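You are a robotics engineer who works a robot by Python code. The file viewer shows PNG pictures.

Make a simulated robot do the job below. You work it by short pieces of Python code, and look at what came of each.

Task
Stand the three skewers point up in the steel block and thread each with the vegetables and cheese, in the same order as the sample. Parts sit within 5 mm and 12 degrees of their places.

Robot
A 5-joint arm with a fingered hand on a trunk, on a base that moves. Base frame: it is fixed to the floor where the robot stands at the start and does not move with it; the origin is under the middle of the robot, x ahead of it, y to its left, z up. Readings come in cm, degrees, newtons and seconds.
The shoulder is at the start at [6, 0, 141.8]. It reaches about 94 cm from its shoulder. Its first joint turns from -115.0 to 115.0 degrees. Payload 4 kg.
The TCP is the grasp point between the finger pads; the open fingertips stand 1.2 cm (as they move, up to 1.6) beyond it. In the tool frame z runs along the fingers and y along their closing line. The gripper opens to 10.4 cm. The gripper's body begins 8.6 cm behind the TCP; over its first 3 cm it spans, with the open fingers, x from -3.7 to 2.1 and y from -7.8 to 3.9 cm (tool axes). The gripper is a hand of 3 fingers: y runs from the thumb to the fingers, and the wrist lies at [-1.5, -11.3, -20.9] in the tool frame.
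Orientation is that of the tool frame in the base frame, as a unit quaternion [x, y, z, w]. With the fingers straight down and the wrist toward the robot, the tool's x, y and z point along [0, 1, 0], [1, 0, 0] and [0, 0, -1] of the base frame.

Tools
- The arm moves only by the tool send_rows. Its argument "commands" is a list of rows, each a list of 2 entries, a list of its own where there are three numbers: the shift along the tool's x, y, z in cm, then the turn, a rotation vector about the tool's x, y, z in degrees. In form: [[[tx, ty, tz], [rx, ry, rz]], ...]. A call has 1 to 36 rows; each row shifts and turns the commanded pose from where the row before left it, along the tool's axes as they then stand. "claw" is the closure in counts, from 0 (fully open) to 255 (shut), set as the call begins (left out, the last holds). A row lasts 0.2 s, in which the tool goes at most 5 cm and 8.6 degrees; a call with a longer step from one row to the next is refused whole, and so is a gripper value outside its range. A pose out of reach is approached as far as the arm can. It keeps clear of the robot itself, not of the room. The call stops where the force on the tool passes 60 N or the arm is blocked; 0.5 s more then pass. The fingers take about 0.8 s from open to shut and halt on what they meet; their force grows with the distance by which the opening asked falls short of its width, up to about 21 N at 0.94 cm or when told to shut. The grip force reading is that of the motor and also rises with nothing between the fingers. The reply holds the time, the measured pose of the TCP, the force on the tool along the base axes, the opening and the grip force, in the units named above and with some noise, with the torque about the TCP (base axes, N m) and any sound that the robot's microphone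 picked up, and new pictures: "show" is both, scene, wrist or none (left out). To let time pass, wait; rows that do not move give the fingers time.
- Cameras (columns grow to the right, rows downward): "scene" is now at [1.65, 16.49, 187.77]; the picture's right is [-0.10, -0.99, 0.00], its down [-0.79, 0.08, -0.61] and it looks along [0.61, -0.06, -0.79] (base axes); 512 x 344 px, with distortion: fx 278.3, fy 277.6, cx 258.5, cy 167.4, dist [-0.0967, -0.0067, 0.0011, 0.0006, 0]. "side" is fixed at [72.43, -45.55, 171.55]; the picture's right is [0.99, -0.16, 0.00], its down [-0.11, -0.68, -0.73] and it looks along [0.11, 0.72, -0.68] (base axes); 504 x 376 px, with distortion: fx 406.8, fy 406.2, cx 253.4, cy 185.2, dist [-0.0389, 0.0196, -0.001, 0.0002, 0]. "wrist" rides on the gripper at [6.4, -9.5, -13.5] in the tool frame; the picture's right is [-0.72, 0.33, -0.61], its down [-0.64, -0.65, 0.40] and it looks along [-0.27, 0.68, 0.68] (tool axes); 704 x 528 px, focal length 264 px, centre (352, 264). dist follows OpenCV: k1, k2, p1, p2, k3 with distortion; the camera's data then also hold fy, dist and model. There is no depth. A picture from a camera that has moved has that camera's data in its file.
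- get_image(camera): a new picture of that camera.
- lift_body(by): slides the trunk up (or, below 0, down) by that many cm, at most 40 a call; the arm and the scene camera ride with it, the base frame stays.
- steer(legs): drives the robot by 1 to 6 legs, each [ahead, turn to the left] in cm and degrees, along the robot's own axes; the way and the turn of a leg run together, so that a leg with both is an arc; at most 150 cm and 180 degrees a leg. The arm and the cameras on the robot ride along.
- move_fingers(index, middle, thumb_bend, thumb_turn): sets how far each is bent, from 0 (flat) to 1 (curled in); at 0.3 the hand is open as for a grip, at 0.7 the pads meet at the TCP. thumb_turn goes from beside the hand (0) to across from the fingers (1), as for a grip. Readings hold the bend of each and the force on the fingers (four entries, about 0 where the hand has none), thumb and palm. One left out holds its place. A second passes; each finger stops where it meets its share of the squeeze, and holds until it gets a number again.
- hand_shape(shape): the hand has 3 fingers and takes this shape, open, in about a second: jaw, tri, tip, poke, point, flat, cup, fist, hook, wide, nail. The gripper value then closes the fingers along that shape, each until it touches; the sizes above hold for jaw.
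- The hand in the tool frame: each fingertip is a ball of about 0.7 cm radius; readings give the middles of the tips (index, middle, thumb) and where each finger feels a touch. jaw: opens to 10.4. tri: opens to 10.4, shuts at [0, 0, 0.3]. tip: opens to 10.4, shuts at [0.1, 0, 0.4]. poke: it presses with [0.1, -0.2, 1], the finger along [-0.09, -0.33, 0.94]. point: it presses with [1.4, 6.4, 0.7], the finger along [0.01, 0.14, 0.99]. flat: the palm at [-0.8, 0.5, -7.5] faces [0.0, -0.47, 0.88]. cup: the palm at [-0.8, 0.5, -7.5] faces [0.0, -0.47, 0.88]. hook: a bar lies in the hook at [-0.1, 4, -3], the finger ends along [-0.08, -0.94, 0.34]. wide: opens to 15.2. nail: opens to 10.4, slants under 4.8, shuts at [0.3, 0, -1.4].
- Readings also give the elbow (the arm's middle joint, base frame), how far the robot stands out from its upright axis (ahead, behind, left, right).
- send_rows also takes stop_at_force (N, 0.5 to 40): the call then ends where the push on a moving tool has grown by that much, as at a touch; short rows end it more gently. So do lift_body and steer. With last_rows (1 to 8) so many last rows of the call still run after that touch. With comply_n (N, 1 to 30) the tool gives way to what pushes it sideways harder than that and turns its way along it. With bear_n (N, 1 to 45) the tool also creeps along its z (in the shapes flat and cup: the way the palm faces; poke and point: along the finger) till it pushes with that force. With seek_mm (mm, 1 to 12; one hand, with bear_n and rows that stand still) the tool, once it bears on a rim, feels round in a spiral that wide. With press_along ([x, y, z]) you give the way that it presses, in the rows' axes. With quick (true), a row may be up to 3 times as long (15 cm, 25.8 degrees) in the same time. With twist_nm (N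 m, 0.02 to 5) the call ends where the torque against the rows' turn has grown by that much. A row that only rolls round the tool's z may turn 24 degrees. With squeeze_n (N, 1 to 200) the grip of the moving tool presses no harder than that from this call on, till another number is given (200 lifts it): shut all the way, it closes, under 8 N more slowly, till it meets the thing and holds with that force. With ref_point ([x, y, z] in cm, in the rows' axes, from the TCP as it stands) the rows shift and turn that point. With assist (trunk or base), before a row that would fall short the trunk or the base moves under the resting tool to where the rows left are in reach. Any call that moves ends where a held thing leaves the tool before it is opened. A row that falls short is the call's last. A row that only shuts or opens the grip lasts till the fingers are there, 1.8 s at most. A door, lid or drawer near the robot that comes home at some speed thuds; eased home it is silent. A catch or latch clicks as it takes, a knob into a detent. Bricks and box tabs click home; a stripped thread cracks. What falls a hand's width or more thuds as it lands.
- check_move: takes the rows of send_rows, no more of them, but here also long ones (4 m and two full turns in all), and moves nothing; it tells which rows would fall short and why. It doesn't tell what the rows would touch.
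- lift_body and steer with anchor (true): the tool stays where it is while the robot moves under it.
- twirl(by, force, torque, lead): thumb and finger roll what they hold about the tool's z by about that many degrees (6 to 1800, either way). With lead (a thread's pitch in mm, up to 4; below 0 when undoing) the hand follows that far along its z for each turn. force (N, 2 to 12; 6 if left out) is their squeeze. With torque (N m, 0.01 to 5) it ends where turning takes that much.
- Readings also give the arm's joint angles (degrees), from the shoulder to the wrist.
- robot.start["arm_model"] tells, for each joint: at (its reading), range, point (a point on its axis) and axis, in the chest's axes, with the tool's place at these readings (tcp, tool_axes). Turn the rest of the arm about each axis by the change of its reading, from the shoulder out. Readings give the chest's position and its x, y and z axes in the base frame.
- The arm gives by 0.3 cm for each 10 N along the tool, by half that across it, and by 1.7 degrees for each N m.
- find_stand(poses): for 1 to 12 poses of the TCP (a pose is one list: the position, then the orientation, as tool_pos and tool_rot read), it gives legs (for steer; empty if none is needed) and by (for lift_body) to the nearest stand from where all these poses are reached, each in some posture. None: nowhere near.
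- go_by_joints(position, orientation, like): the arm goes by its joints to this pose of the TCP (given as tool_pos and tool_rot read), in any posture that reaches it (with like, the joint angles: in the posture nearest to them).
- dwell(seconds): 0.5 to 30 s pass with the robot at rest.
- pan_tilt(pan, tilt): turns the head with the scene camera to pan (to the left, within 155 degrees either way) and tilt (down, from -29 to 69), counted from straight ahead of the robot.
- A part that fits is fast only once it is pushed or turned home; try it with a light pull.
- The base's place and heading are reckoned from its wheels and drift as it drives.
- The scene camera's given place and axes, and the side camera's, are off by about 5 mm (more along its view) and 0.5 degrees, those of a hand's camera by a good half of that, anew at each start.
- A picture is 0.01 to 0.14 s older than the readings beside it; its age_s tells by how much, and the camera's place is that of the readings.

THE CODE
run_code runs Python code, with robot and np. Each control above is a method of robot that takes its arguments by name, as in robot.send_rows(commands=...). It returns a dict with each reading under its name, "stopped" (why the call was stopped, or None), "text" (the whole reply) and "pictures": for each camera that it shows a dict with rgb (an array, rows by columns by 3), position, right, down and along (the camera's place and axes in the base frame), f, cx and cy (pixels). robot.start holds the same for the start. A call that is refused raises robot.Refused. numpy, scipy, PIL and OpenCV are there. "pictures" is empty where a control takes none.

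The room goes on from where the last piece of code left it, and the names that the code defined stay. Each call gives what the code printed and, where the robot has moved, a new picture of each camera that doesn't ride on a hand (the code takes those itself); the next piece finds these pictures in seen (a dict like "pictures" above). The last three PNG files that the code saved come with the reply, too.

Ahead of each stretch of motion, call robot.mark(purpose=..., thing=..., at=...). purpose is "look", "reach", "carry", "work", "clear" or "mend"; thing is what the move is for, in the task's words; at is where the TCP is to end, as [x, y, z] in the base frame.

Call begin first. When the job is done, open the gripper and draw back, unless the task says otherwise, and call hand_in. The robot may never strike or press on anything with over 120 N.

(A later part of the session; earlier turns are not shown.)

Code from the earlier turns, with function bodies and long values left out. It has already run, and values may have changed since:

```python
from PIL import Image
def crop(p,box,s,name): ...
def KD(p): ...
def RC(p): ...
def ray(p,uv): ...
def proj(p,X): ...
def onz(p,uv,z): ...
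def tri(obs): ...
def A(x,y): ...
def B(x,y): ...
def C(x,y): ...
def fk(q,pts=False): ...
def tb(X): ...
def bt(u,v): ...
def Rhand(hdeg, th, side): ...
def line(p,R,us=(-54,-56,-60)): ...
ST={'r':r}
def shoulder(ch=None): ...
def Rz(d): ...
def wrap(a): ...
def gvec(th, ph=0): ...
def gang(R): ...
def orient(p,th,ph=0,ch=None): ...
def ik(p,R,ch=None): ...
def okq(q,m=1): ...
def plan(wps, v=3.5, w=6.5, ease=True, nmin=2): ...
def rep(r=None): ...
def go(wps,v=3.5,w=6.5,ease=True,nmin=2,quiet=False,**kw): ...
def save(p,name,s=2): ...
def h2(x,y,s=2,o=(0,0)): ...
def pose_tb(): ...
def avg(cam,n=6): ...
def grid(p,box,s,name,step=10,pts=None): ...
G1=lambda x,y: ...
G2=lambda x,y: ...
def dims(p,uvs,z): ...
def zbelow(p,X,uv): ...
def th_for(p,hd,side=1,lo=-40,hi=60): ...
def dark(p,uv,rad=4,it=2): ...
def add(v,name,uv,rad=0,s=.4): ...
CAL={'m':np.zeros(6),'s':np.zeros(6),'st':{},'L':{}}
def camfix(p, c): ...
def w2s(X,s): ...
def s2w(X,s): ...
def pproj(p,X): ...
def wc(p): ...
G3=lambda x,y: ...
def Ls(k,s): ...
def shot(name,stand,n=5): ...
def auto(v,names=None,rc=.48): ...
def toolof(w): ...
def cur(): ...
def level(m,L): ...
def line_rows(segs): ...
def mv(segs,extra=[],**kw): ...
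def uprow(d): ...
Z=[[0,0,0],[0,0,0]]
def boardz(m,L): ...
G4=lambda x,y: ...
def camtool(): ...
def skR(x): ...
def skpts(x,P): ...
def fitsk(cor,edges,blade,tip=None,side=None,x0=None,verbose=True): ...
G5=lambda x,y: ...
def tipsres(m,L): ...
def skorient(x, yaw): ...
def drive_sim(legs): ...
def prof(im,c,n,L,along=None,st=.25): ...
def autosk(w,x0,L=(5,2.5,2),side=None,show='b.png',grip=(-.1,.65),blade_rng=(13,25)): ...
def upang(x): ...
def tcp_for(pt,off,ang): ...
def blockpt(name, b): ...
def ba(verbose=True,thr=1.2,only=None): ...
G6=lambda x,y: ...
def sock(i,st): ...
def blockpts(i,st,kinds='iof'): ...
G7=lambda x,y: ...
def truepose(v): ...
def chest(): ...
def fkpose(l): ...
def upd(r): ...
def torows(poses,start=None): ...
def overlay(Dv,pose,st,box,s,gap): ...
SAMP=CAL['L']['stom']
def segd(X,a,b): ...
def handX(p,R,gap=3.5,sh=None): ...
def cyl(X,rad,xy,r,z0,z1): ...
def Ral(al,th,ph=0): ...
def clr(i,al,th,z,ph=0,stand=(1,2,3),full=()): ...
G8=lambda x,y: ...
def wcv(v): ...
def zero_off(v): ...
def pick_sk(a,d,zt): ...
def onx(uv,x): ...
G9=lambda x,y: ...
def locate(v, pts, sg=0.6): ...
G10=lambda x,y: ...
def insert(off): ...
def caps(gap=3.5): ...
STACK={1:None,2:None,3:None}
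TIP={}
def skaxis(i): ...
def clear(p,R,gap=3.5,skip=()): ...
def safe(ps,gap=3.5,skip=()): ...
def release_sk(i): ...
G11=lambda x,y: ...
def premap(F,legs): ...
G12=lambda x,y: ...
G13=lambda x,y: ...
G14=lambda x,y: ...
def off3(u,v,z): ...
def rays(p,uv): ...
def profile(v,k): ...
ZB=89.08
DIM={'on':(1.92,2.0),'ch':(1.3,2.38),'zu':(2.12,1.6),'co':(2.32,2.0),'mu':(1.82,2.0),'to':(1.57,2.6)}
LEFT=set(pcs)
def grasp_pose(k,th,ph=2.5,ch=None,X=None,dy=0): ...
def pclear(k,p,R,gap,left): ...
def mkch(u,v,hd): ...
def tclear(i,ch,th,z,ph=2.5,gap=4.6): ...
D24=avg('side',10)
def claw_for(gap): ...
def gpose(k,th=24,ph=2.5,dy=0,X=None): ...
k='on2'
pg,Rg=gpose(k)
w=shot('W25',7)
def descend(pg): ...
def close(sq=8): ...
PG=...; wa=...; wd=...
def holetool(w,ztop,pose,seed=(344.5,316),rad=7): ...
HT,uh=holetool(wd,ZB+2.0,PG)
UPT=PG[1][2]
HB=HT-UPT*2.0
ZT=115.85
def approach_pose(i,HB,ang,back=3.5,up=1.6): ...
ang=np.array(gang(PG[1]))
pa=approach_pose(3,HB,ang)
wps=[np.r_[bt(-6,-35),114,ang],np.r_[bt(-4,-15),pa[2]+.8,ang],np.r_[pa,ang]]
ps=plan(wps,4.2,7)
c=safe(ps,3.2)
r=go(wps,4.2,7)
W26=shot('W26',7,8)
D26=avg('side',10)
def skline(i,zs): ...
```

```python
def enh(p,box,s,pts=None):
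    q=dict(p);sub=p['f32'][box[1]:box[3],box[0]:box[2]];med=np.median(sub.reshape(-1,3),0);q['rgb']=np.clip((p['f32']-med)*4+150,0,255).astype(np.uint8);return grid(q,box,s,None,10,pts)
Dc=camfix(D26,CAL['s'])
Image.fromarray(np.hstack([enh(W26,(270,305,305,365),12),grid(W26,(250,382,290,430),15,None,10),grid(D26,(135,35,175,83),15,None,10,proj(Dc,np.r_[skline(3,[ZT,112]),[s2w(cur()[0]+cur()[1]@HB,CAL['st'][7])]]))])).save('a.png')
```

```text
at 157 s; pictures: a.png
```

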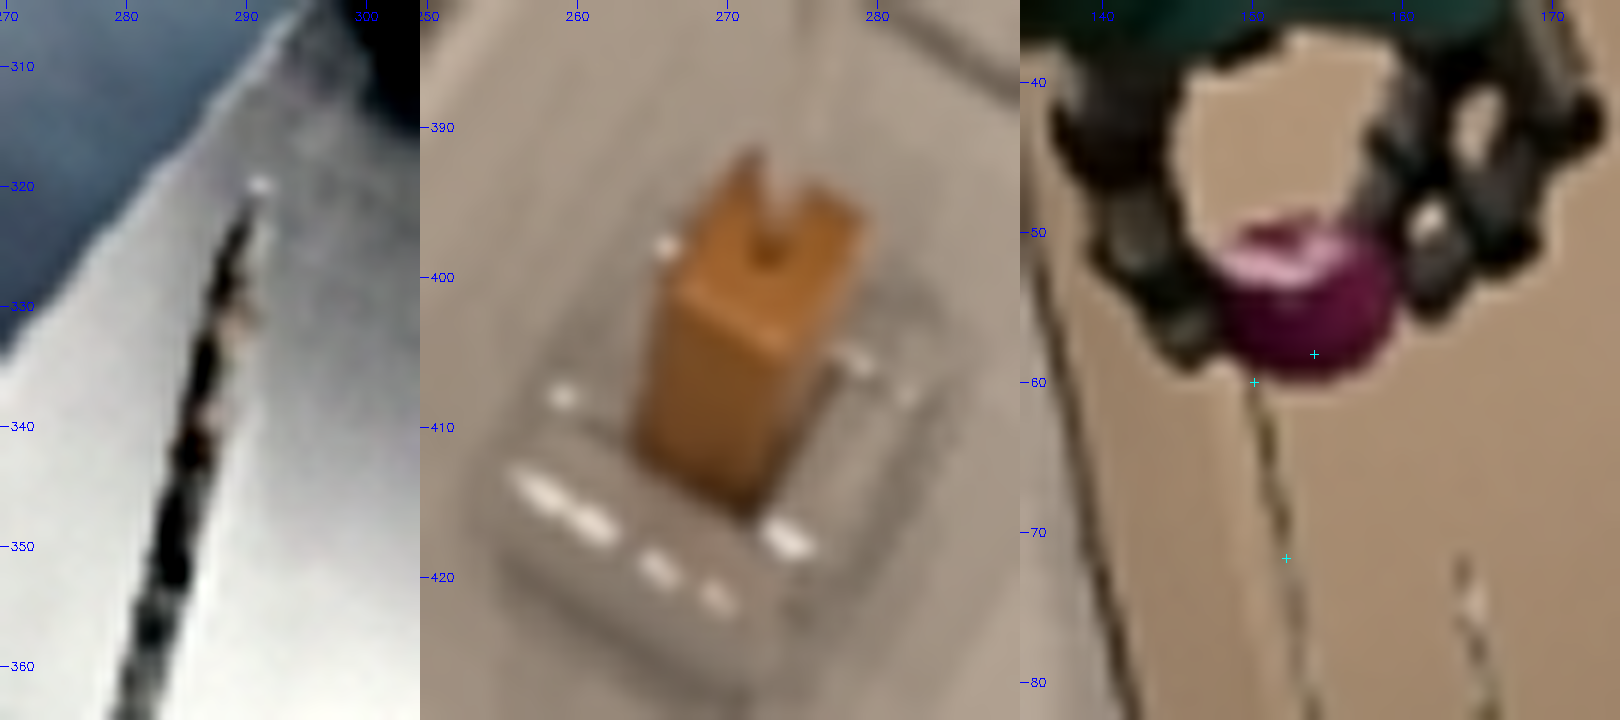

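```python
def handcam(pose=None):
    p,R=pose or cur();ct=camtool();return dict(position=p+R@ct['position'],right=R@ct['right'],down=R@ct['down'],along=R@ct['along'],f=264.1,cx=352.,cy=264.)
c=handcam();ft=onz(c,(272.6,397.9),97.15)
for z in(115.6,115.85,116.1):print(onz(c,(291,319.8),z))
print('foot',ft,'socket',sock(3,7),'tip height if upright',zbelow(c,ft,(291,319.8)))
print(onz(camfix(D24,CAL['s']),(149.7,58.5),115.85),[zbelow(camfix(D24,CAL['s']),blockpt('B%dc'%i,CAL['B']),u) for i,u in((3,(149.7,58.5)),(2,(163.7,71.3)),(1,(179.7,86)))])
HT2,uh=holetool(W26,ZB+2.0,PG);print(HT2,uh)
```

```text
[ 59.5   72.18 115.6 ]
[ 59.41  72.07 115.85]
[ 59.31  71.97 116.1 ]
foot [59.25 71.93 97.15] socket [59.21 72.13 92.63] tip height if upright 116.20913895514485
[ 59.54  73.34 115.85] [np.float64(116.33849848086408), np.float64(116.48331176800389), np.float64(116.49989521906261)]
[ 0.14  0.05 -0.28] [344.65 315.91]
at 157 s; pictures: none, as the robot has not moved
```

```python
ZT=116.2
for i in(1,2,3): TIP[i]=blockpt('B%dc'%i,CAL['B'])*[1,1,0]+[0,0,ZT]
T=np.array([59.27,71.95,ZT]);ang=np.array(gang(PG[1]))
p1=tcp_for(T+[0,0,.6],HB,ang)
r=go([np.r_[(cur()[0]+p1)/2+[0,0,.3],ang],np.r_[p1,ang]],1.5);print(cur()[0]+cur()[1]@HB-T)
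Da=avg('side',10);wa=avg('wrist',4)
p=cur()[0];r=mv([(p-[0,0,1.5],.15),(p-[0,0,4],.45)],stop_at_force=1.5)
Db=avg('side',10);wb=avg('wrist',4)
Image.fromarray(np.hstack([grid(Da,(130,35,170,85),10,None),grid(Db,(130,35,170,85),10,None),grid(wb,(295,260,395,360),5,None,20)])).save('a.png')
```

```text
t 158.5 pos [ 59.32  72.07 118.36] ang [23.98  2.44] F [-0.6, 0.1, -0.8] gap 3.07 gf 7.7 ff [4.5, 2.1, 0.0, 0.0, 6.3, 0.0] stop None
[0.08 0.15 0.48]
t 162.1 pos [ 59.14  72.02 114.37] ang [24.04  2.52] F [-0.9, -0.5, 0.6] gap 3.07 gf 7.6 ff [4.5, 2.1, 0.0, 0.0, 6.4, 0.0] stop None
at 162 s; pictures: scene, side, a.png
```

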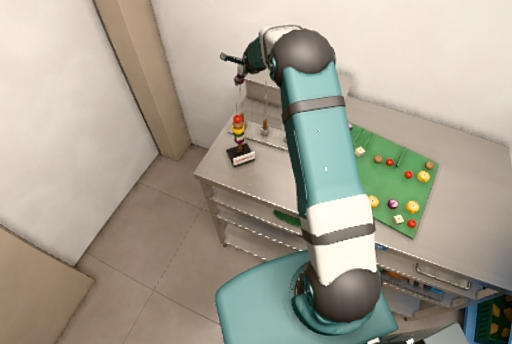

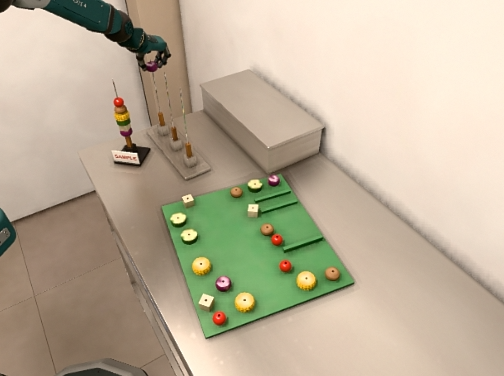

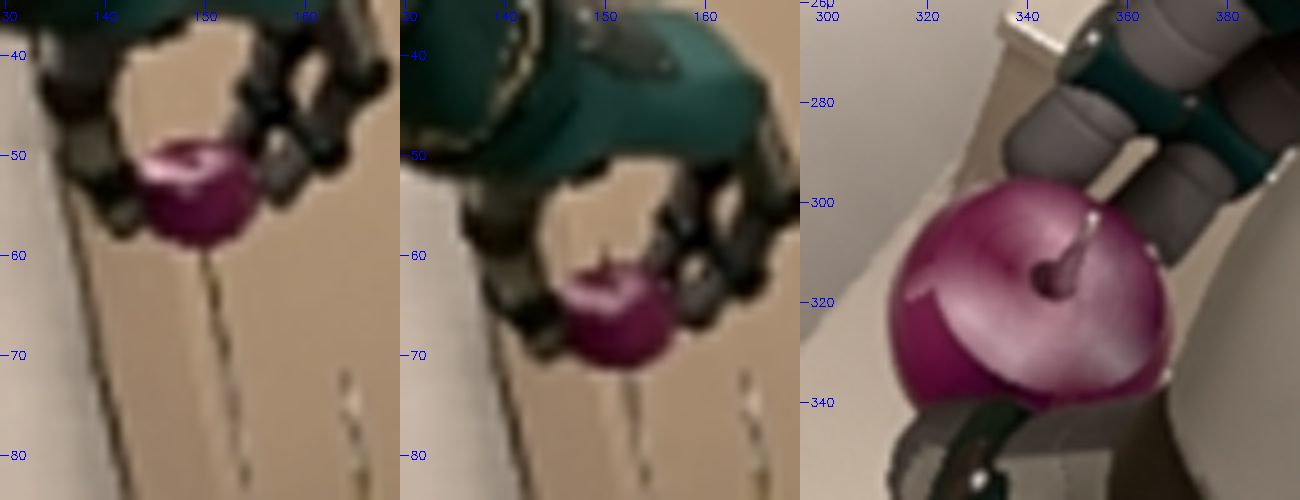

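```python
p,R=cur();pf=tcp_for(np.r_[T[:2],97.2],HB,ang)
c=safe(plan([np.r_[pf,ang]]),3.2,(3,));print(c);assert min(c.values())>.8
robot.mark(purpose='work',thing='onion',at=list(pf))
r=mv([(pf+[0,0,.9],.8),(pf-[0,0,.5],.15)],stop_at_force=2.5);print(cur()[0]-pf,r['torque'])
wb=avg('wrist',4);Db=avg('side',8)
Image.fromarray(np.hstack([grid(wb,(100,50,600,528),2,None,50)[:900],grid(Db,(80,30,210,180),6,None,20)])).save('a.png')
```

```text
{'sample': 2.2, 1: 9.1, 2: 1.8, 3: 1.5, 'box': 12.5, 'table': 12.1}
t 170.2 pos [59.25 71.86 98.91] ang [23.99  2.57] F [-1.1, -0.4, 1.7] gap 3.04 gf 8.5 ff [5.2, 2.7, 0.0, 0.0, 7.5, 0.1] stop stopped in row 27: the force on the tool changed by as much as was asked; the commanded pose now lies on the row's line, as far along as the tool got
[ 0.01 -0.06  0.03] [0.01, 0.04, 0.05]
at 170 s; pictures: scene, side, a.png
```

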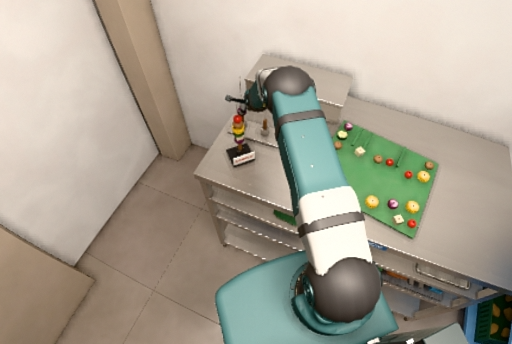

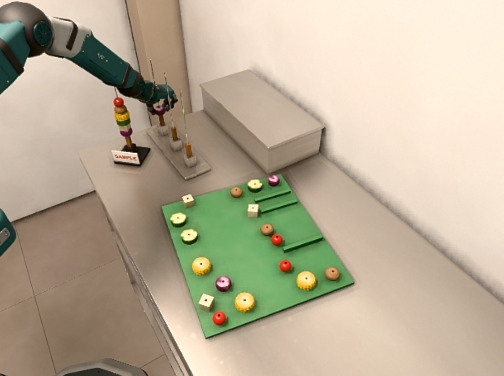

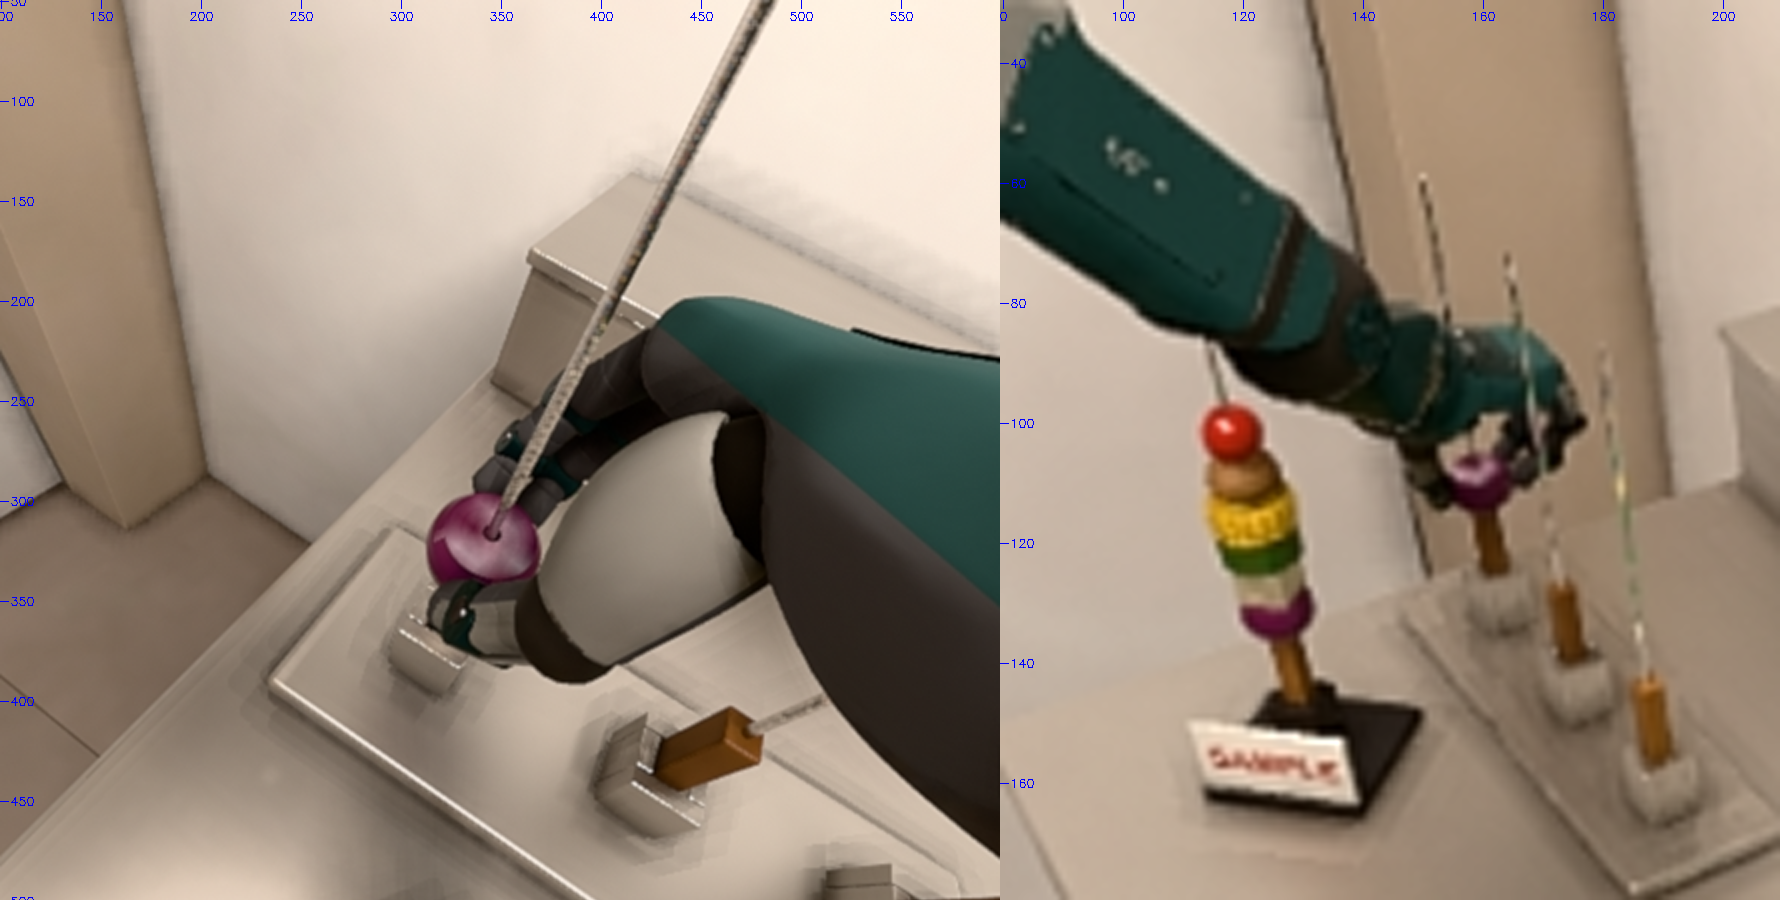

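```python
NAME={'on':'onion','ch':'cheese','zu':'courgette','co':'corn','mu':'mushroom','to':'tomato'}
TT={3:np.array([59.27,71.93,ZT]),2:np.r_[sock(2,7)[:2]+[.05,-.15],ZT],1:np.r_[sock(1,7)[:2]+[.05,-.15],ZT]}
H={'k':'on2','i':3};LEFT.discard('on2');STACK[3]=99.2;ZFLY=119.2
def fly(wps,gap,skip=(),v=4.2,lim=.8,**kw):
    ps=plan(wps,v,7);c=safe(ps,round(gap,1),skip);assert min(c.values())>lim,c
    r=go(wps,v,7,quiet=True,**kw);assert not r['stopped'],r['stopped'];return c
def release():
    k=H['k'];p,R=cur();a=np.array(gang(R));robot.mark(purpose='clear',thing=NAME[k[:2]],at=[p[0],p[1],ZFLY])
    gap=(2*DIM[k[:2]][0] if k[:2]!='ch' else 3.1)+1.0
    upd(robot.send_rows(commands=[Z],claw=claw_for(gap)));H['k']=None;H['gap']=gap
    return [np.r_[p[:2],(p[2]+ZFLY)/2,a],np.r_[p[:2],ZFLY-1.2,a]]
def hole_on_board(k,w):
    c=handcam();X=np.r_[Ls(k,7)[:2],ZB+DIM[k[:2]][1]];u0=pproj(c,X)[0];u=dark(w,u0,6,3)
    if u is None or np.linalg.norm(u-u0)>5: print('hole not seen',u0,u);return X
    return onz(c,u,X[2])
def reach(k,th=24,ph=2.5,dy=0,slack=1.1,dz=0):
    wps=release() if H['k'] else [];gap=(2*DIM[k[:2]][0] if k[:2]!='ch' else 3.1)+slack
    pg,Rg=gpose(k,th,ph,dy);a=np.array([th,ph]);p=cur()[0];tp=tb(pg)
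    cl=pclear(k,s2w(pg+[0,0,dz],CAL['st'][7]),Rg,gap,LEFT)
    if wps:
        t0=tb(p);f=min(.75,(t0[1]+16)/(t0[1]-tp[1]));m=t0+(tp-t0)*f
        wps+=[np.r_[bt(*(t0+(m-t0)*.25)),ZFLY+.6,a],np.r_[bt(*m),ZFLY-(0 if t0[1]>-5 else 2),a]]
    wps+=[np.r_[pg[:2]+(p-pg)[:2]/np.linalg.norm((p-pg)[:2])*1.2,pg[2]+8,a],np.r_[pg+[0,0,3.4],a]]
    robot.mark(purpose='reach',thing=NAME[k[:2]],at=list(pg))
    c=fly(wps,max(gap,H['gap']),(H['i'],),**({'claw':claw_for(gap)} if abs(gap-H['gap'])>.3 or True else {}))
    w=avg('wrist',3);X=hole_on_board(k,w);print(k,'room',cl,'seen off map',(X-Ls(k,7))[:2],'gap',ST['r']['finger_gap'])
    pg=gpose(k,th,ph,dy,X)[0]+[0,0,dz];H.update(next=k,pg=pg);return pg
def grab(i,sq=8):
    k=H['next'];hh=DIM[k[:2]][1];wa=avg('wrist',3);PG=cur()
    u0=pproj(handcam(),np.r_[H['pg'][:2]+(PG[1]@[-.15,0,.45])[:2],ZB+hh])[0];ua=dark(wa,u0,8,4)
    r=close(sq);wb=avg('wrist',3);assert r['finger_gap']>1.2
    LEFT.discard(k);H.update(k=k,i=i,PG=PG,wa=wa,wb=wb,ua=ua,ang=np.array(gang(PG[1])))
def measure(w,seed=None):
    k=H['k'];hh=DIM[k[:2]][1];HT,u=holetool(w,ZB+hh,H['PG'],H['ua'] if seed is None else seed,7.5);H.update(HT=HT,HB=HT-H['PG'][1][2]*hh,u=u)
def carry():
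    k,i,a=H['k'],H['i'],H['ang'];measure(H['wb']);p=cur()[0]
    robot.mark(purpose='carry',thing=NAME[k[:2]],at=list(tcp_for(np.r_[TT[i][:2],STACK[i]],H['HB'],a)))
    R=orient(TT[i],*a);hv=R[:,2]*[1,1,0];hv/=np.linalg.norm(hv);pa=tcp_for(TT[i]-hv*3.6+[0,0,1.5],H['HB'],a)
    t0,t1=tb(p),tb(pa);f=np.clip((-17.5-t0[1])/(t1[1]-t0[1]),.2,.8);m=t0+(t1-t0)*f
    wps=[np.r_[p+[0,0,3],a],np.r_[bt(*m),pa[2]-(.3 if i>1 else 3),a]]+([np.r_[bt(*(m+(t1-m)*.5)),pa[2]+.5,a]] if i>1 else [])+[np.r_[pa,a]]
    ps=plan(wps,4.2,7);rr=DIM[k[:2]][0]*(1.42 if k[:2]=='ch' else 1)
    pc=min(max(np.linalg.norm((q+Rq@H['HB']-t)[:2])-rr,(q+Rq@H['HB'])[2]-ZT) for q,Rq in ps for t in list(TT.values())+[w2s(SAMP,CAL['st'][7])]);assert pc>.9,pc
    fly(wps,2*rr);r=ST['r'];print('held gap',r['finger_gap'],r['finger forces'])
    w=avg('wrist',6);H['wc']=w;measure(w,H['u']);c=handcam();ut=pproj(c,TT[i])[0];print('hole px',H['ua'],'->',H['u'],'tip predicted',ut)
    x0,y0=int(ut[0])-18,int(ut[1])-18
    ims=[grid(x,(300,275,385,365),4,None,20,pts) for x,pts in((H['wa'],None),(H['wb'],None),(w,H['u']))]+[enh(w,(x0,y0,x0+36,y0+45),8,[ut+[-6,0],ut+[6,0]])]
    Image.fromarray(np.hstack(ims)).save('a.png')
def fetch(k,i,sq=8,**kw):
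    pg=reach(k,**kw);assert descend(pg);grab(i,sq);carry()
fetch('ch1',3,th=23)
```

```text
ch1 room {} seen off map [ 0.03 -0.08] gap 4.23
t 178.3 pos [66.12 36.12 90.84] ang [22.88  2.37] F [-0.1, 0.4, 0.3] gap 4.23 gf 0.1 ff [0.0, 0.1, 0.0, 0.1, 0.1, 0.0] stop None
t 179.6 pos [66.1  36.12 90.84] ang [22.86  2.32] F [-0.2, -0.4, 0.3] gap 2.28 gf 7.8 ff [1.8, 1.2, 0.1, 0.1, 3.1, 0.0] stop None
[[0.59, 1.59, 0.4], [-1.15, 1.76, 0.38], [-0.01, -2.11, 0.27]] [[0.6, 1.08, 0.32], [-1.3, 1.15, 0.29], [0.1, -1.47, 0.44]]
held gap 2.23 [4.2, 3.1, 0.0, 0.1, 7.3, 0.0]
hole px [345.93 312.95] -> [345.14 315.23] tip predicted [284.81 320.6 ]
at 183 s; pictures: scene, side, a.png
```

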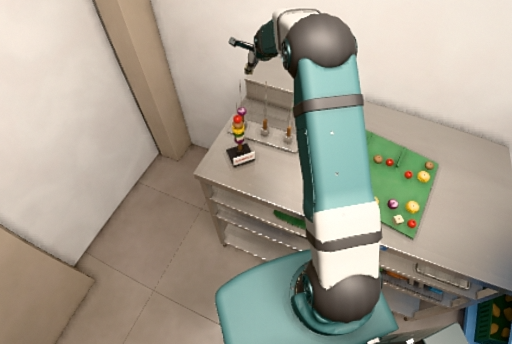

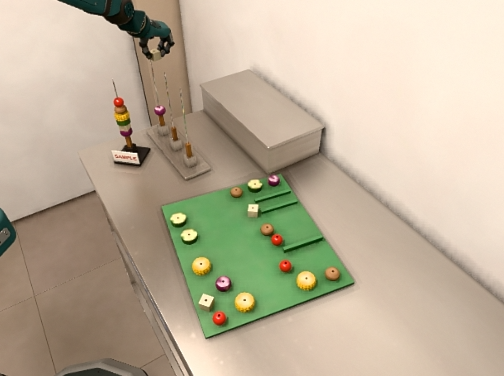

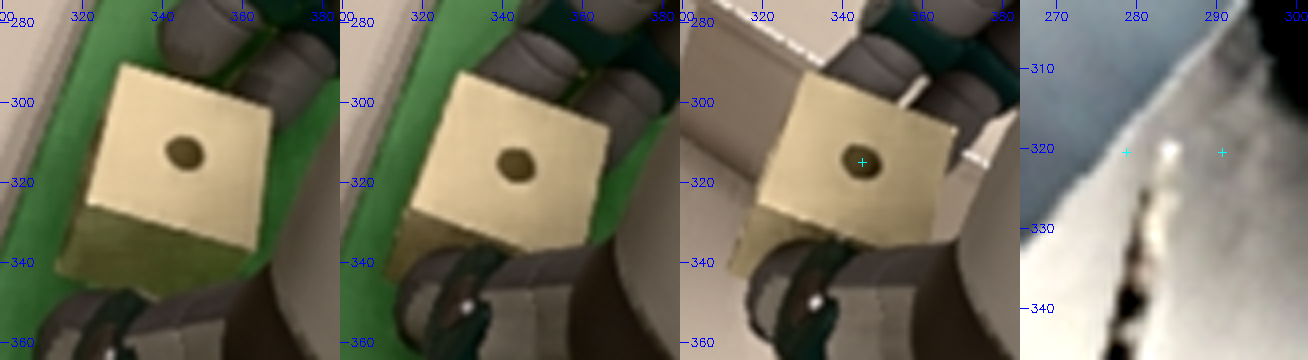

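```python
def thread(tip=None,blend=.7):
    k,i,a,HB=H['k'],H['i'],H['ang'],H['HB'];hh=DIM[k[:2]][1]
    T=TT[i].copy()
    if tip is not None:
        S=onz(handcam(),tip,ZT);print('tip off',(S-T)[:2]);T=T+(S-T)*blend;TT[i]=TT[i]+(S-TT[i])*.5
    p1=tcp_for(T+[0,0,.65],HB,a);pf=tcp_for(np.r_[TT[i][:2],STACK[i]],HB,a)
    c=safe([(x,orient(x,*a)) for x in np.linspace(p1,pf,12)],round(ST['r']['finger_gap']+1.5,1),(i,));assert min(c.values())>.6,c
    go([np.r_[(cur()[0]+p1)/2+[0,0,.3],a],np.r_[p1,a]],1.6,quiet=True)
    robot.mark(purpose='work',thing=NAME[k[:2]],at=list(pf))
    p=cur()[0];q=np.r_[p[:2]+(p1-p)[:2]*.6,p1[2]];H['q']=q;H['pf']=pf
    r=mv([(q-[0,0,.3],.3),(q-[0,0,1.3],.2),(np.r_[q[:2],p1[2]-3.2],.5),(pf+[0,0,.6],.8),(pf-[0,0,.45],.15)],stop_at_force=2)
    d=cur()[0][2]-pf[2];print('above seat',round(d,2),'room',c)
    ok=abs(d)<.4
    if ok: STACK[i]+=hh
    else:
        w=avg('wrist',4);D=avg('side',8);u=proj(camfix(D,CAL['s']),s2w(cur()[0],CAL['st'][7])).astype(int)
        Image.fromarray(np.hstack([grid(w,(280,260,400,380),5,None,20),grid(D,(u[0]-25,u[1]-25,u[0]+25,u[1]+35),10,None)])).save('b.png')
    return ok
if thread((284,320)): fetch('zu1',3,th=23)
```

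```text
tip off [-0.03  0.07]
t 194.1 pos [ 59.38  72.07 100.95] ang [23.11  2.24] F [-0.3, -0.4, 0.4] gap 2.08 gf 7.8 ff [4.6, 2.6, 0.0, 0.0, 7.2, 0.0] stop stopped in row 35: the force on the tool changed by as much as was asked; the commanded pose now lies on the row's line, as far along as the tool got
above seat -0.01 room {'sample': 2.6, 1: 9.1, 2: 1.9, 3: 1.5, 'box': 12.4, 'table': 14.3}
zu1 room {} seen off map [0.07 0.02] gap 5.13
t 202.6 pos [63.32 30.05 90.61] ang [22.79  2.51] F [-0.9, -0.3, 0.1] gap 5.13 gf 0.1 ff [0.1, 0.0, 0.1, 0.1, 0.0, 0.0] stop None
t 203.9 pos [63.31 30.04 90.62] ang [22.78  2.51] F [0.2, 0.3, -0.5] gap 3.68 gf 5.6 ff [3.5, 1.0, 0.0, 0.0, 4.3, 0.0] stop None
[[0.65, 2.56, 0.4], [-1.0, 2.65, 0.38], [-0.02, -2.6, 0.22]] [[0.4, 2.1, 0.32], [-0.76, 1.99, 0.49], [0.03, -1.94, 0.31]]
held gap 3.53 [4.7, 2.1, 0.1, 0.0, 6.7, 0.1]
hole px [343.69 318.54] -> [344.98 317.15] tip predicted [287.22 316.34]
at 208 s; pictures: scene, side, a.png
```

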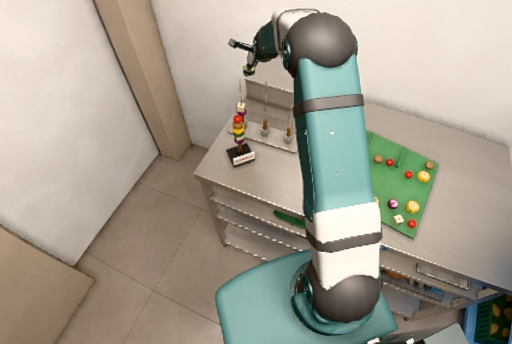

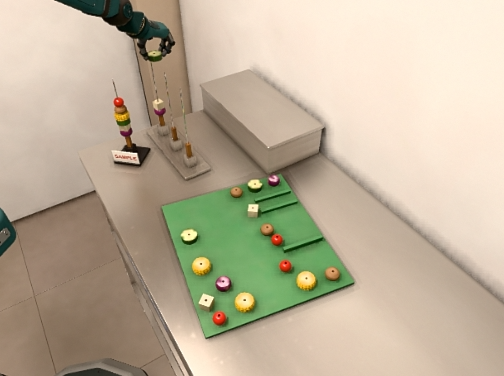

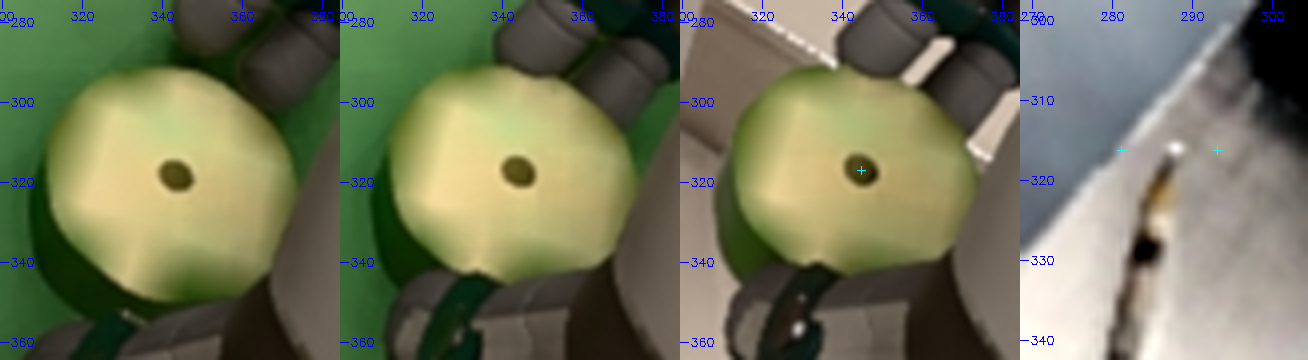

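```python
_lr=line_rows
def line_rows(segs): return _lr([(b,1.25 if st==.8 else st) for b,st in segs])
if thread((288,316)): fetch('co2',3,th=24)
```

```text
tip off [ 0.06 -0.  ]
t 217.4 pos [ 59.16  71.95 103.18] ang [22.9   2.38] F [-0.5, -0.8, 0.3] gap 3.61 gf 8.0 ff [4.7, 2.3, 0.0, 0.0, 6.8, 0.1] stop stopped in row 26: the force on the tool changed by as much as was asked; the commanded pose now lies on the row's line, as far along as the tool got
above seat 0.07 room {'sample': 2.9, 1: 9.3, 2: 2.0, 3: 1.4, 'box': 12.9, 'table': 16.7}
co2 room {} seen off map [-0.01  0.04] gap 5.68
t 226.6 pos [77.35  2.41 90.58] ang [24.09  2.61] F [-0.1, -0.4, 0.5] gap 5.68 gf 0.0 ff [0.1, 0.0, 0.0, 0.0, 0.1, 0.0] stop None
t 227.9 pos [77.3   2.34 90.62] ang [24.05  2.62] F [0.1, -0.4, 0.9] gap 3.95 gf 8.2 ff [2.4, 1.1, 0.0, 0.0, 3.3, 0.0] stop None
[[0.54, 2.56, 0.42], [-1.12, 2.49, 0.39], [0.02, -2.89, 0.29]] [[0.52, 2.08, 0.36], [-0.98, 2.0, 0.56], [0.0, -2.29, 0.4]]
held gap 3.69 [4.0, 1.5, 0.0, 0.1, 5.2, 0.0]
hole px [346.16 314.53] -> [344.12 315.43] tip predicted [287.85 318.95]
at 233 s; pictures: scene, side, a.png
```

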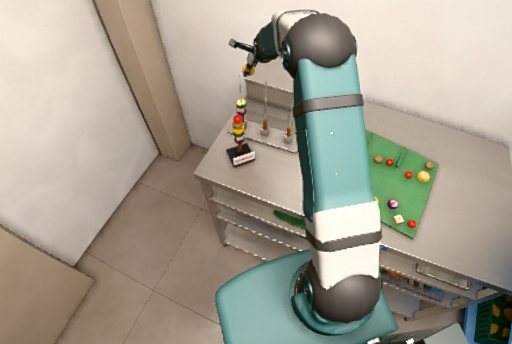

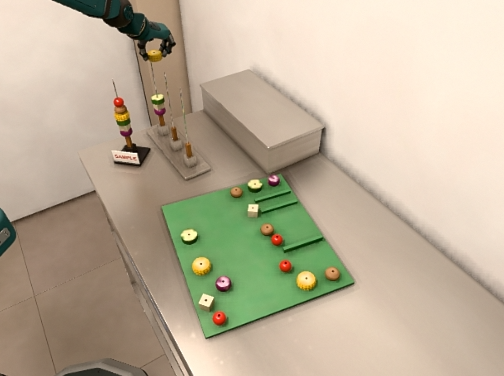

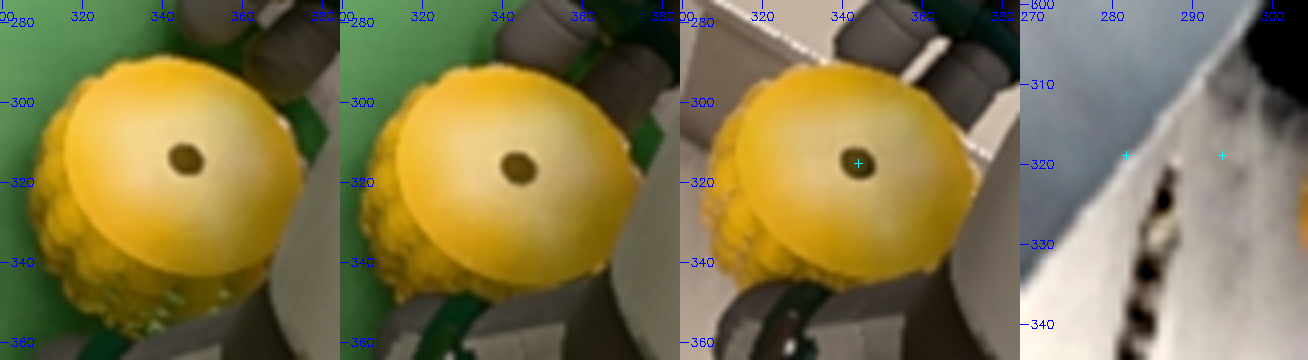

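```python
if thread((288,318.8)): fetch('mu3',3,sq=8,th=22)
```

```text
tip off [0.02 0.  ]
t 241.8 pos [ 59.29  71.97 104.81] ang [24.2   2.61] F [-0.4, -0.8, 1.3] gap 3.7 gf 6.0 ff [3.7, 1.6, 0.0, 0.1, 5.5, 0.0] stop stopped in row 24: the force on the tool changed by as much as was asked; the commanded pose now lies on the row's line, as far along as the tool got
above seat 0.13 room {'sample': 3.5, 1: 9.3, 2: 1.7, 3: 1.7, 'box': 13.1, 'table': 18.2}
mu3 room {} seen off map [-0.04 -0.02] gap 4.67
t 251.2 pos [99.02  6.5  90.61] ang [21.78  2.53] F [-0.4, -0.8, 1.0] gap 4.67 gf 0.1 ff [0.0, 0.6, 0.1, 0.0, 0.1, 0.1] stop None
t 252.3 pos [99.01  6.49 90.62] ang [21.78  2.54] F [0.9, 0.9, 1.0] gap 2.99 gf 8.2 ff [1.8, 2.8, 0.0, 0.1, 3.5, 0.0] stop None
[[0.67, 2.07, 0.33], [-1.12, 2.16, 0.42], [0.05, -2.5, 0.26]] [[0.45, 1.56, 0.42], [-1.02, 1.76, 0.71], [-0.09, -1.85, 0.41]]
held gap 2.81 [5.0, 3.3, 0.0, 0.0, 7.2, 0.0]
hole px [345.32 315.28] -> [344.94 316.35] tip predicted [288.56 316.33]
at 257 s; pictures: scene, side, a.png
```

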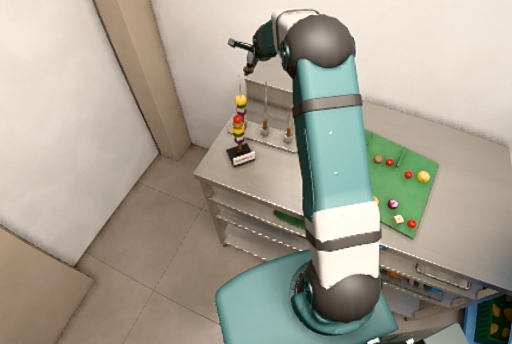

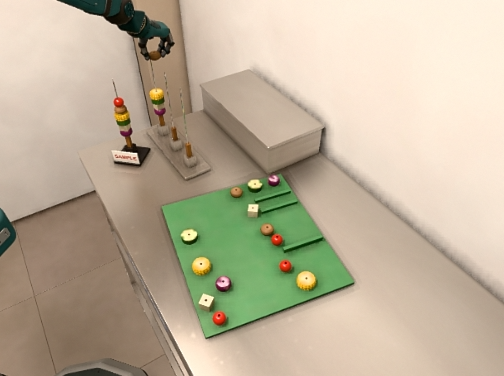

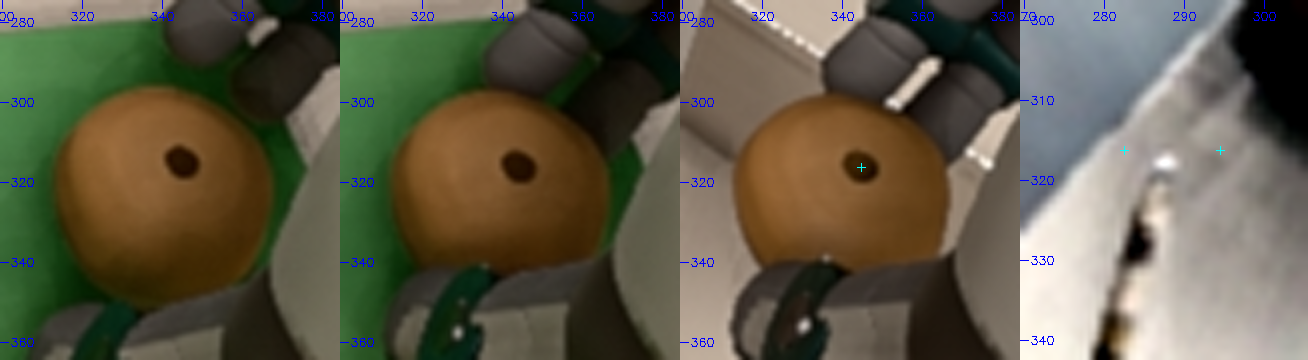

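```python
def room(k,th,ph=2.5,dy=0,slack=1.1,dz=0,left=None):
    pg,Rg=gpose(k,th,ph,dy);gap=(2*DIM[k[:2]][0] if k[:2]!='ch' else 3.1)+slack;return pclear(k,s2w(pg+[0,0,dz],CAL['st'][7]),Rg,gap,left or LEFT)
ok=thread((287.8,317.5))
for k in('to1','to2','to3'):
    for th in(18,22):
        print(k,th,[room(k,th,ph,dy,.9) for ph,dy in((2.5,0),(0,0),(0,-.15),(6,.15))])
print([tclear(3,chest(),th,108.7) for th in(14,18,22)])
```

```text
tip off [-0.09 -0.06]
t 265.7 pos [ 59.41  71.97 106.86] ang [21.86  2.71] F [0.0, -0.1, 1.5] gap 2.8 gf 8.0 ff [4.8, 3.2, 0.0, 0.0, 7.4, 0.0] stop stopped in row 23: the force on the tool changed by as much as was asked; the commanded pose now lies on the row's line, as far along as the tool got
above seat 0.15 room {'sample': 4.6, 1: 10.1, 2: 2.0, 3: 1.3, 'box': 14.2, 'table': 20.2}
to1 18 [{'ch3': 0.1}, {'ch3': 0.1}, {'ch3': 0.2}, {'ch3': 0.2}]
to1 22 [{'ch3': -0.0}, {'ch3': -0.1}, {'ch3': 0.0}, {'ch3': -0.0}]
to2 18 [{'rail1': -0.1}, {'rail1': -0.3}, {'rail1': -0.3}, {'rail1': 0.1}]
to2 22 [{'rail1': -0.3}, {'rail1': -0.5}, {'rail1': -0.5}, {'rail1': -0.1}]
to3 18 [{'co3': -0.5}, {'co3': -0.7}, {'co3': -0.7}, {'co3': -0.3}]
to3 22 [{'co3': -0.6}, {'co3': -0.8}, {'co3': -0.8}, {'co3': -0.4}]
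[{'samp': 6.4, 1: 11.8, 2: 3.8, 3: 0.5}, {'samp': 6.1, 1: 11.3, 2: 3.2, 3: 0.9}, {'samp': 5.7, 1: 10.9, 2: 2.5, 3: 1.4}]
at 266 s; pictures: scene, side
```

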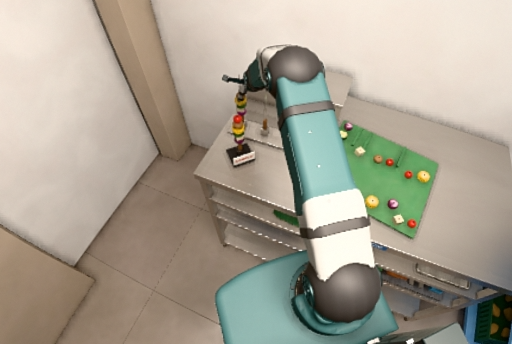

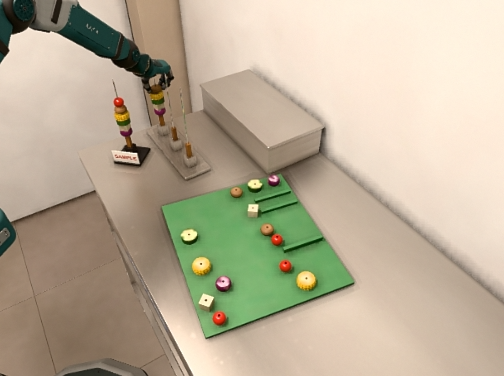

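```python
STACK[3]+=.1
if ok: fetch('to1',3,sq=6,th=18,dy=-.1,slack=.95)
```

```text
to1 room {'ch3': 0.2} seen off map [-0.02 -0.01] gap 4.21
t 274.7 pos [71.23 -0.97 90.82] ang [17.88  2.6 ] F [0.3, 0.1, 0.4] gap 4.21 gf 0.1 ff [0.0, 0.0, 0.0, 0.0, 0.0, 0.0] stop None
t 276.0 pos [71.22 -0.97 90.83] ang [17.88  2.6 ] F [-0.2, 0.4, 0.5] gap 2.49 gf 4.4 ff [1.6, 0.8, 0.0, 0.0, 2.5, 0.0] stop None
[[0.6, 1.87, 0.44], [-1.2, 1.71, 0.35], [-0.03, -2.17, 0.33]] [[0.45, 1.33, 0.4], [-0.72, 1.22, 0.31], [-0.04, -1.45, 0.37]]
held gap 2.15 [3.1, 1.7, 0.0, 0.0, 4.2, 0.0]
hole px [346.09 311.62] -> [346.1  312.57] tip predicted [281.87 313.81]
at 281 s; pictures: scene, side, a.png
```

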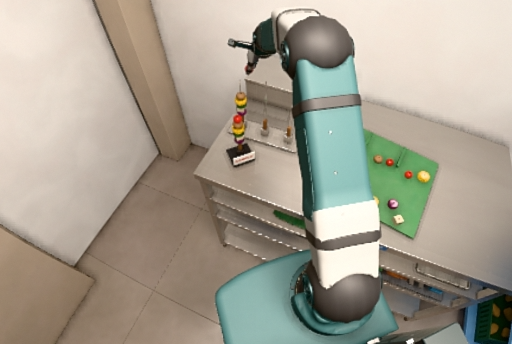

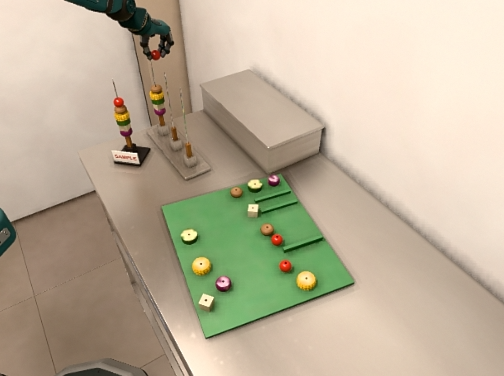

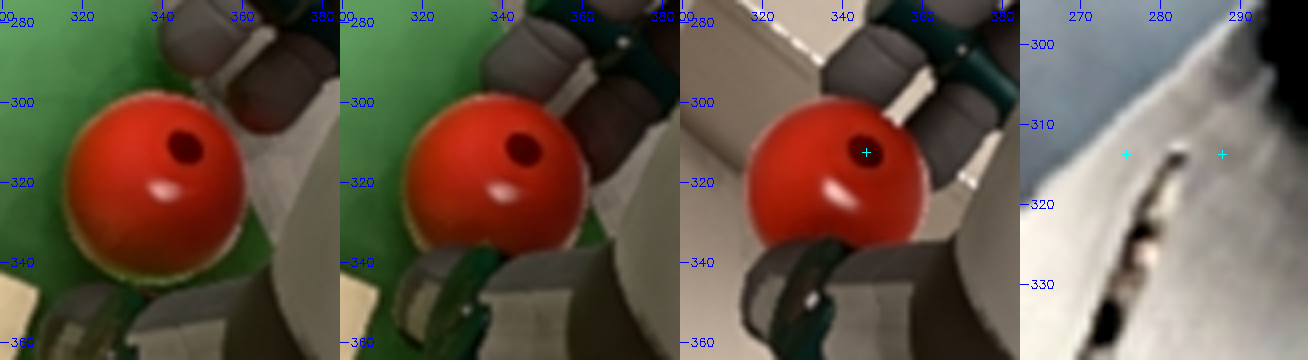

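```python
_gp=grasp_pose
def grasp_pose(k,th,ph=2.5,ch=None,X=None,dy=0):
    p,R=_gp(k,th,ph,ch,X,dy);return p+[0,0,.05 if k[:2] in('mu','on','co') else 0],R
if thread((282.6,313.3)): fetch('on1',2,th=24)
```

```text
tip off [0.06 0.02]
t 288.6 pos [ 59.32  71.91 108.98] ang [18.02  2.59] F [-0.1, 0.0, 1.1] gap 2.22 gf 5.7 ff [3.5, 2.1, 0.1, 0.1, 4.9, 0.0] stop stopped in row 23: the force on the tool changed by as much as was asked; the commanded pose now lies on the row's line, as far along as the tool got
above seat -0.04 room {'sample': 6.4, 1: 11.1, 2: 2.9, 3: 1.2, 'box': 15.5, 'table': 22.6}
on1 room {} seen off map [-0.03 -0.04] gap 4.79
t 297.5 pos [73.05  7.9  90.81] ang [24.01  2.49] F [0.7, 0.1, 0.4] gap 4.79 gf 0.0 ff [0.0, 0.0, 0.1, 0.0, 0.1, 0.1] stop None
t 298.8 pos [72.99  7.91 90.8 ] ang [23.98  2.44] F [0.0, 0.1, 0.4] gap 3.07 gf 5.6 ff [2.6, 1.0, 0.0, 0.1, 4.1, 0.1] stop None
[[0.58, 2.12, 0.38], [-1.08, 2.11, 0.4], [0.04, -2.56, 0.34]] [[0.37, 1.62, 0.34], [-0.85, 1.58, 0.51], [-0.07, -1.84, 0.3]]
held gap 2.99 [4.7, 2.4, 0.1, 0.0, 6.8, 0.0]
hole px [343.52 318.62] -> [343.26 319.92] tip predicted [289.76 318.55]
at 303 s; pictures: scene, side, a.png
```

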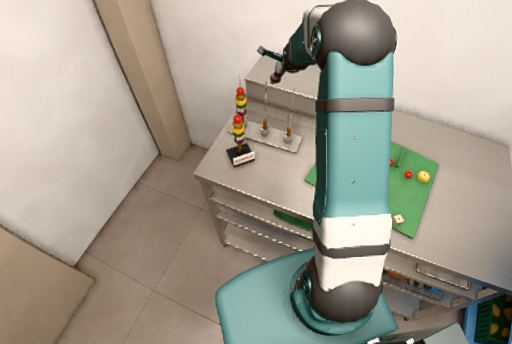

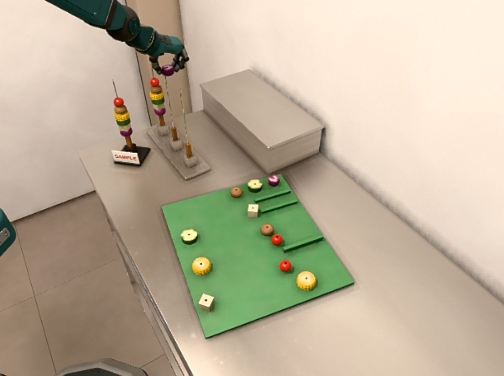

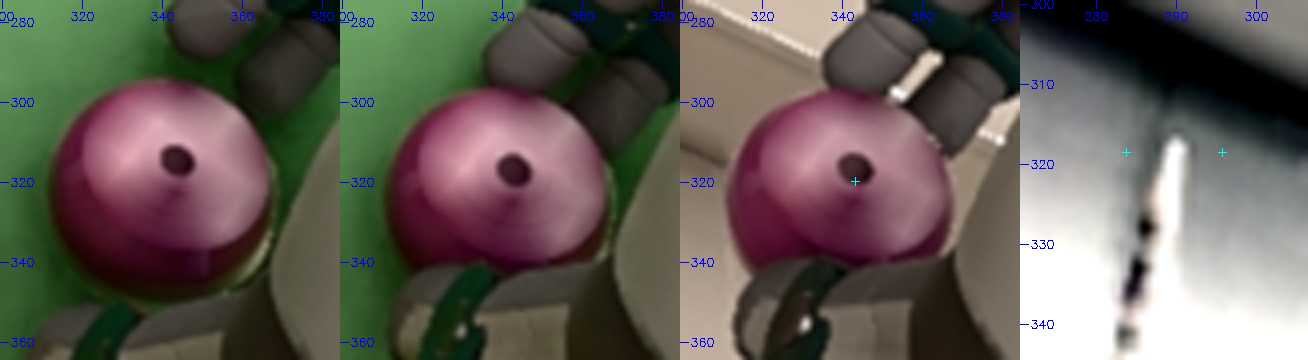

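```python
def dark(p,uv,rad=4,it=2):
    im=p['f32'];u=np.array(uv,float)
    for _ in range(it+1):
        x0,y0=int(round(u[0])),int(round(u[1]));n=int(np.ceil(rad))+1
        sub=im[y0-n:y0+n+1,x0-n:x0+n+1,0]; yy,xx=np.mgrid[y0-n:y0+n+1,x0-n:x0+n+1]
        rr=np.hypot(xx-u[0],yy-u[1]);bg=np.percentile(sub[(rr>rad-1)&(rr<=rad+.6)],25);lo=np.percentile(sub[rr<=rad],8)
        wt=np.clip((bg-sub)/(bg-lo+1e-6)-.4,0,.3)*(rr<=rad)
        if wt.sum()==0 or bg-lo<12: return None
        u=np.array([(wt*xx).sum(),(wt*yy).sum()])/wt.sum()
    return u
measure(H['wc'],(343.4,316.8));print(H['u'],dark(H['wa'],H['ua'],8,4),H['HT'])
assert np.linalg.norm(H['u']-[343.4,316.75])<1
if thread((290.3,317),blend=.9): fetch('ch3',2,th=23)
```

```text
[343.56 317.23] [343.99 315.63] [ 0.15 -0.04 -0.23]
tip off [0.11 0.08]
t 314.8 pos [63.56 62.69 99.02] ang [24.12  2.35] F [0.0, -0.4, 0.0] gap 2.98 gf 8.0 ff [4.9, 2.4, 0.1, 0.0, 7.1, 0.0] stop stopped in row 30: the force on the tool changed by as much as was asked; the commanded pose now lies on the row's line, as far along as the tool got
above seat 0.09 room {'sample': 3.2, 1: 2.2, 2: 1.6, 3: 7.0, 'box': 12.0, 'table': 12.3}
ch3 room {} seen off map [ 0.07 -0.03] gap 4.24
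t 323.7 pos [68.8  3.4 90.7] ang [23.22  2.67] F [0.3, -0.5, 0.7] gap 4.24 gf 0.1 ff [0.0, 0.0, 0.0, 0.1, 0.0, 0.1] stop None
t 325.0 pos [68.8   3.41 90.68] ang [23.19  2.64] F [-0.3, 1.0, 0.9] gap 2.12 gf 8.0 ff [2.5, 1.9, 0.0, 0.0, 4.1, 0.0] stop None
[[0.54, 1.63, 0.38], [-1.13, 1.74, 0.35], [-0.05, -2.06, 0.31]] [[0.62, 1.05, 0.4], [-1.16, 1.17, 0.53], [-0.07, -1.58, 0.33]]
held gap 1.98 [4.3, 2.9, 0.0, 0.0, 7.2, 0.0]
hole px [345.99 312.02] -> [345.58 313.72] tip predicted [287.38 318.27]
at 329 s; pictures: scene, side, a.png
```

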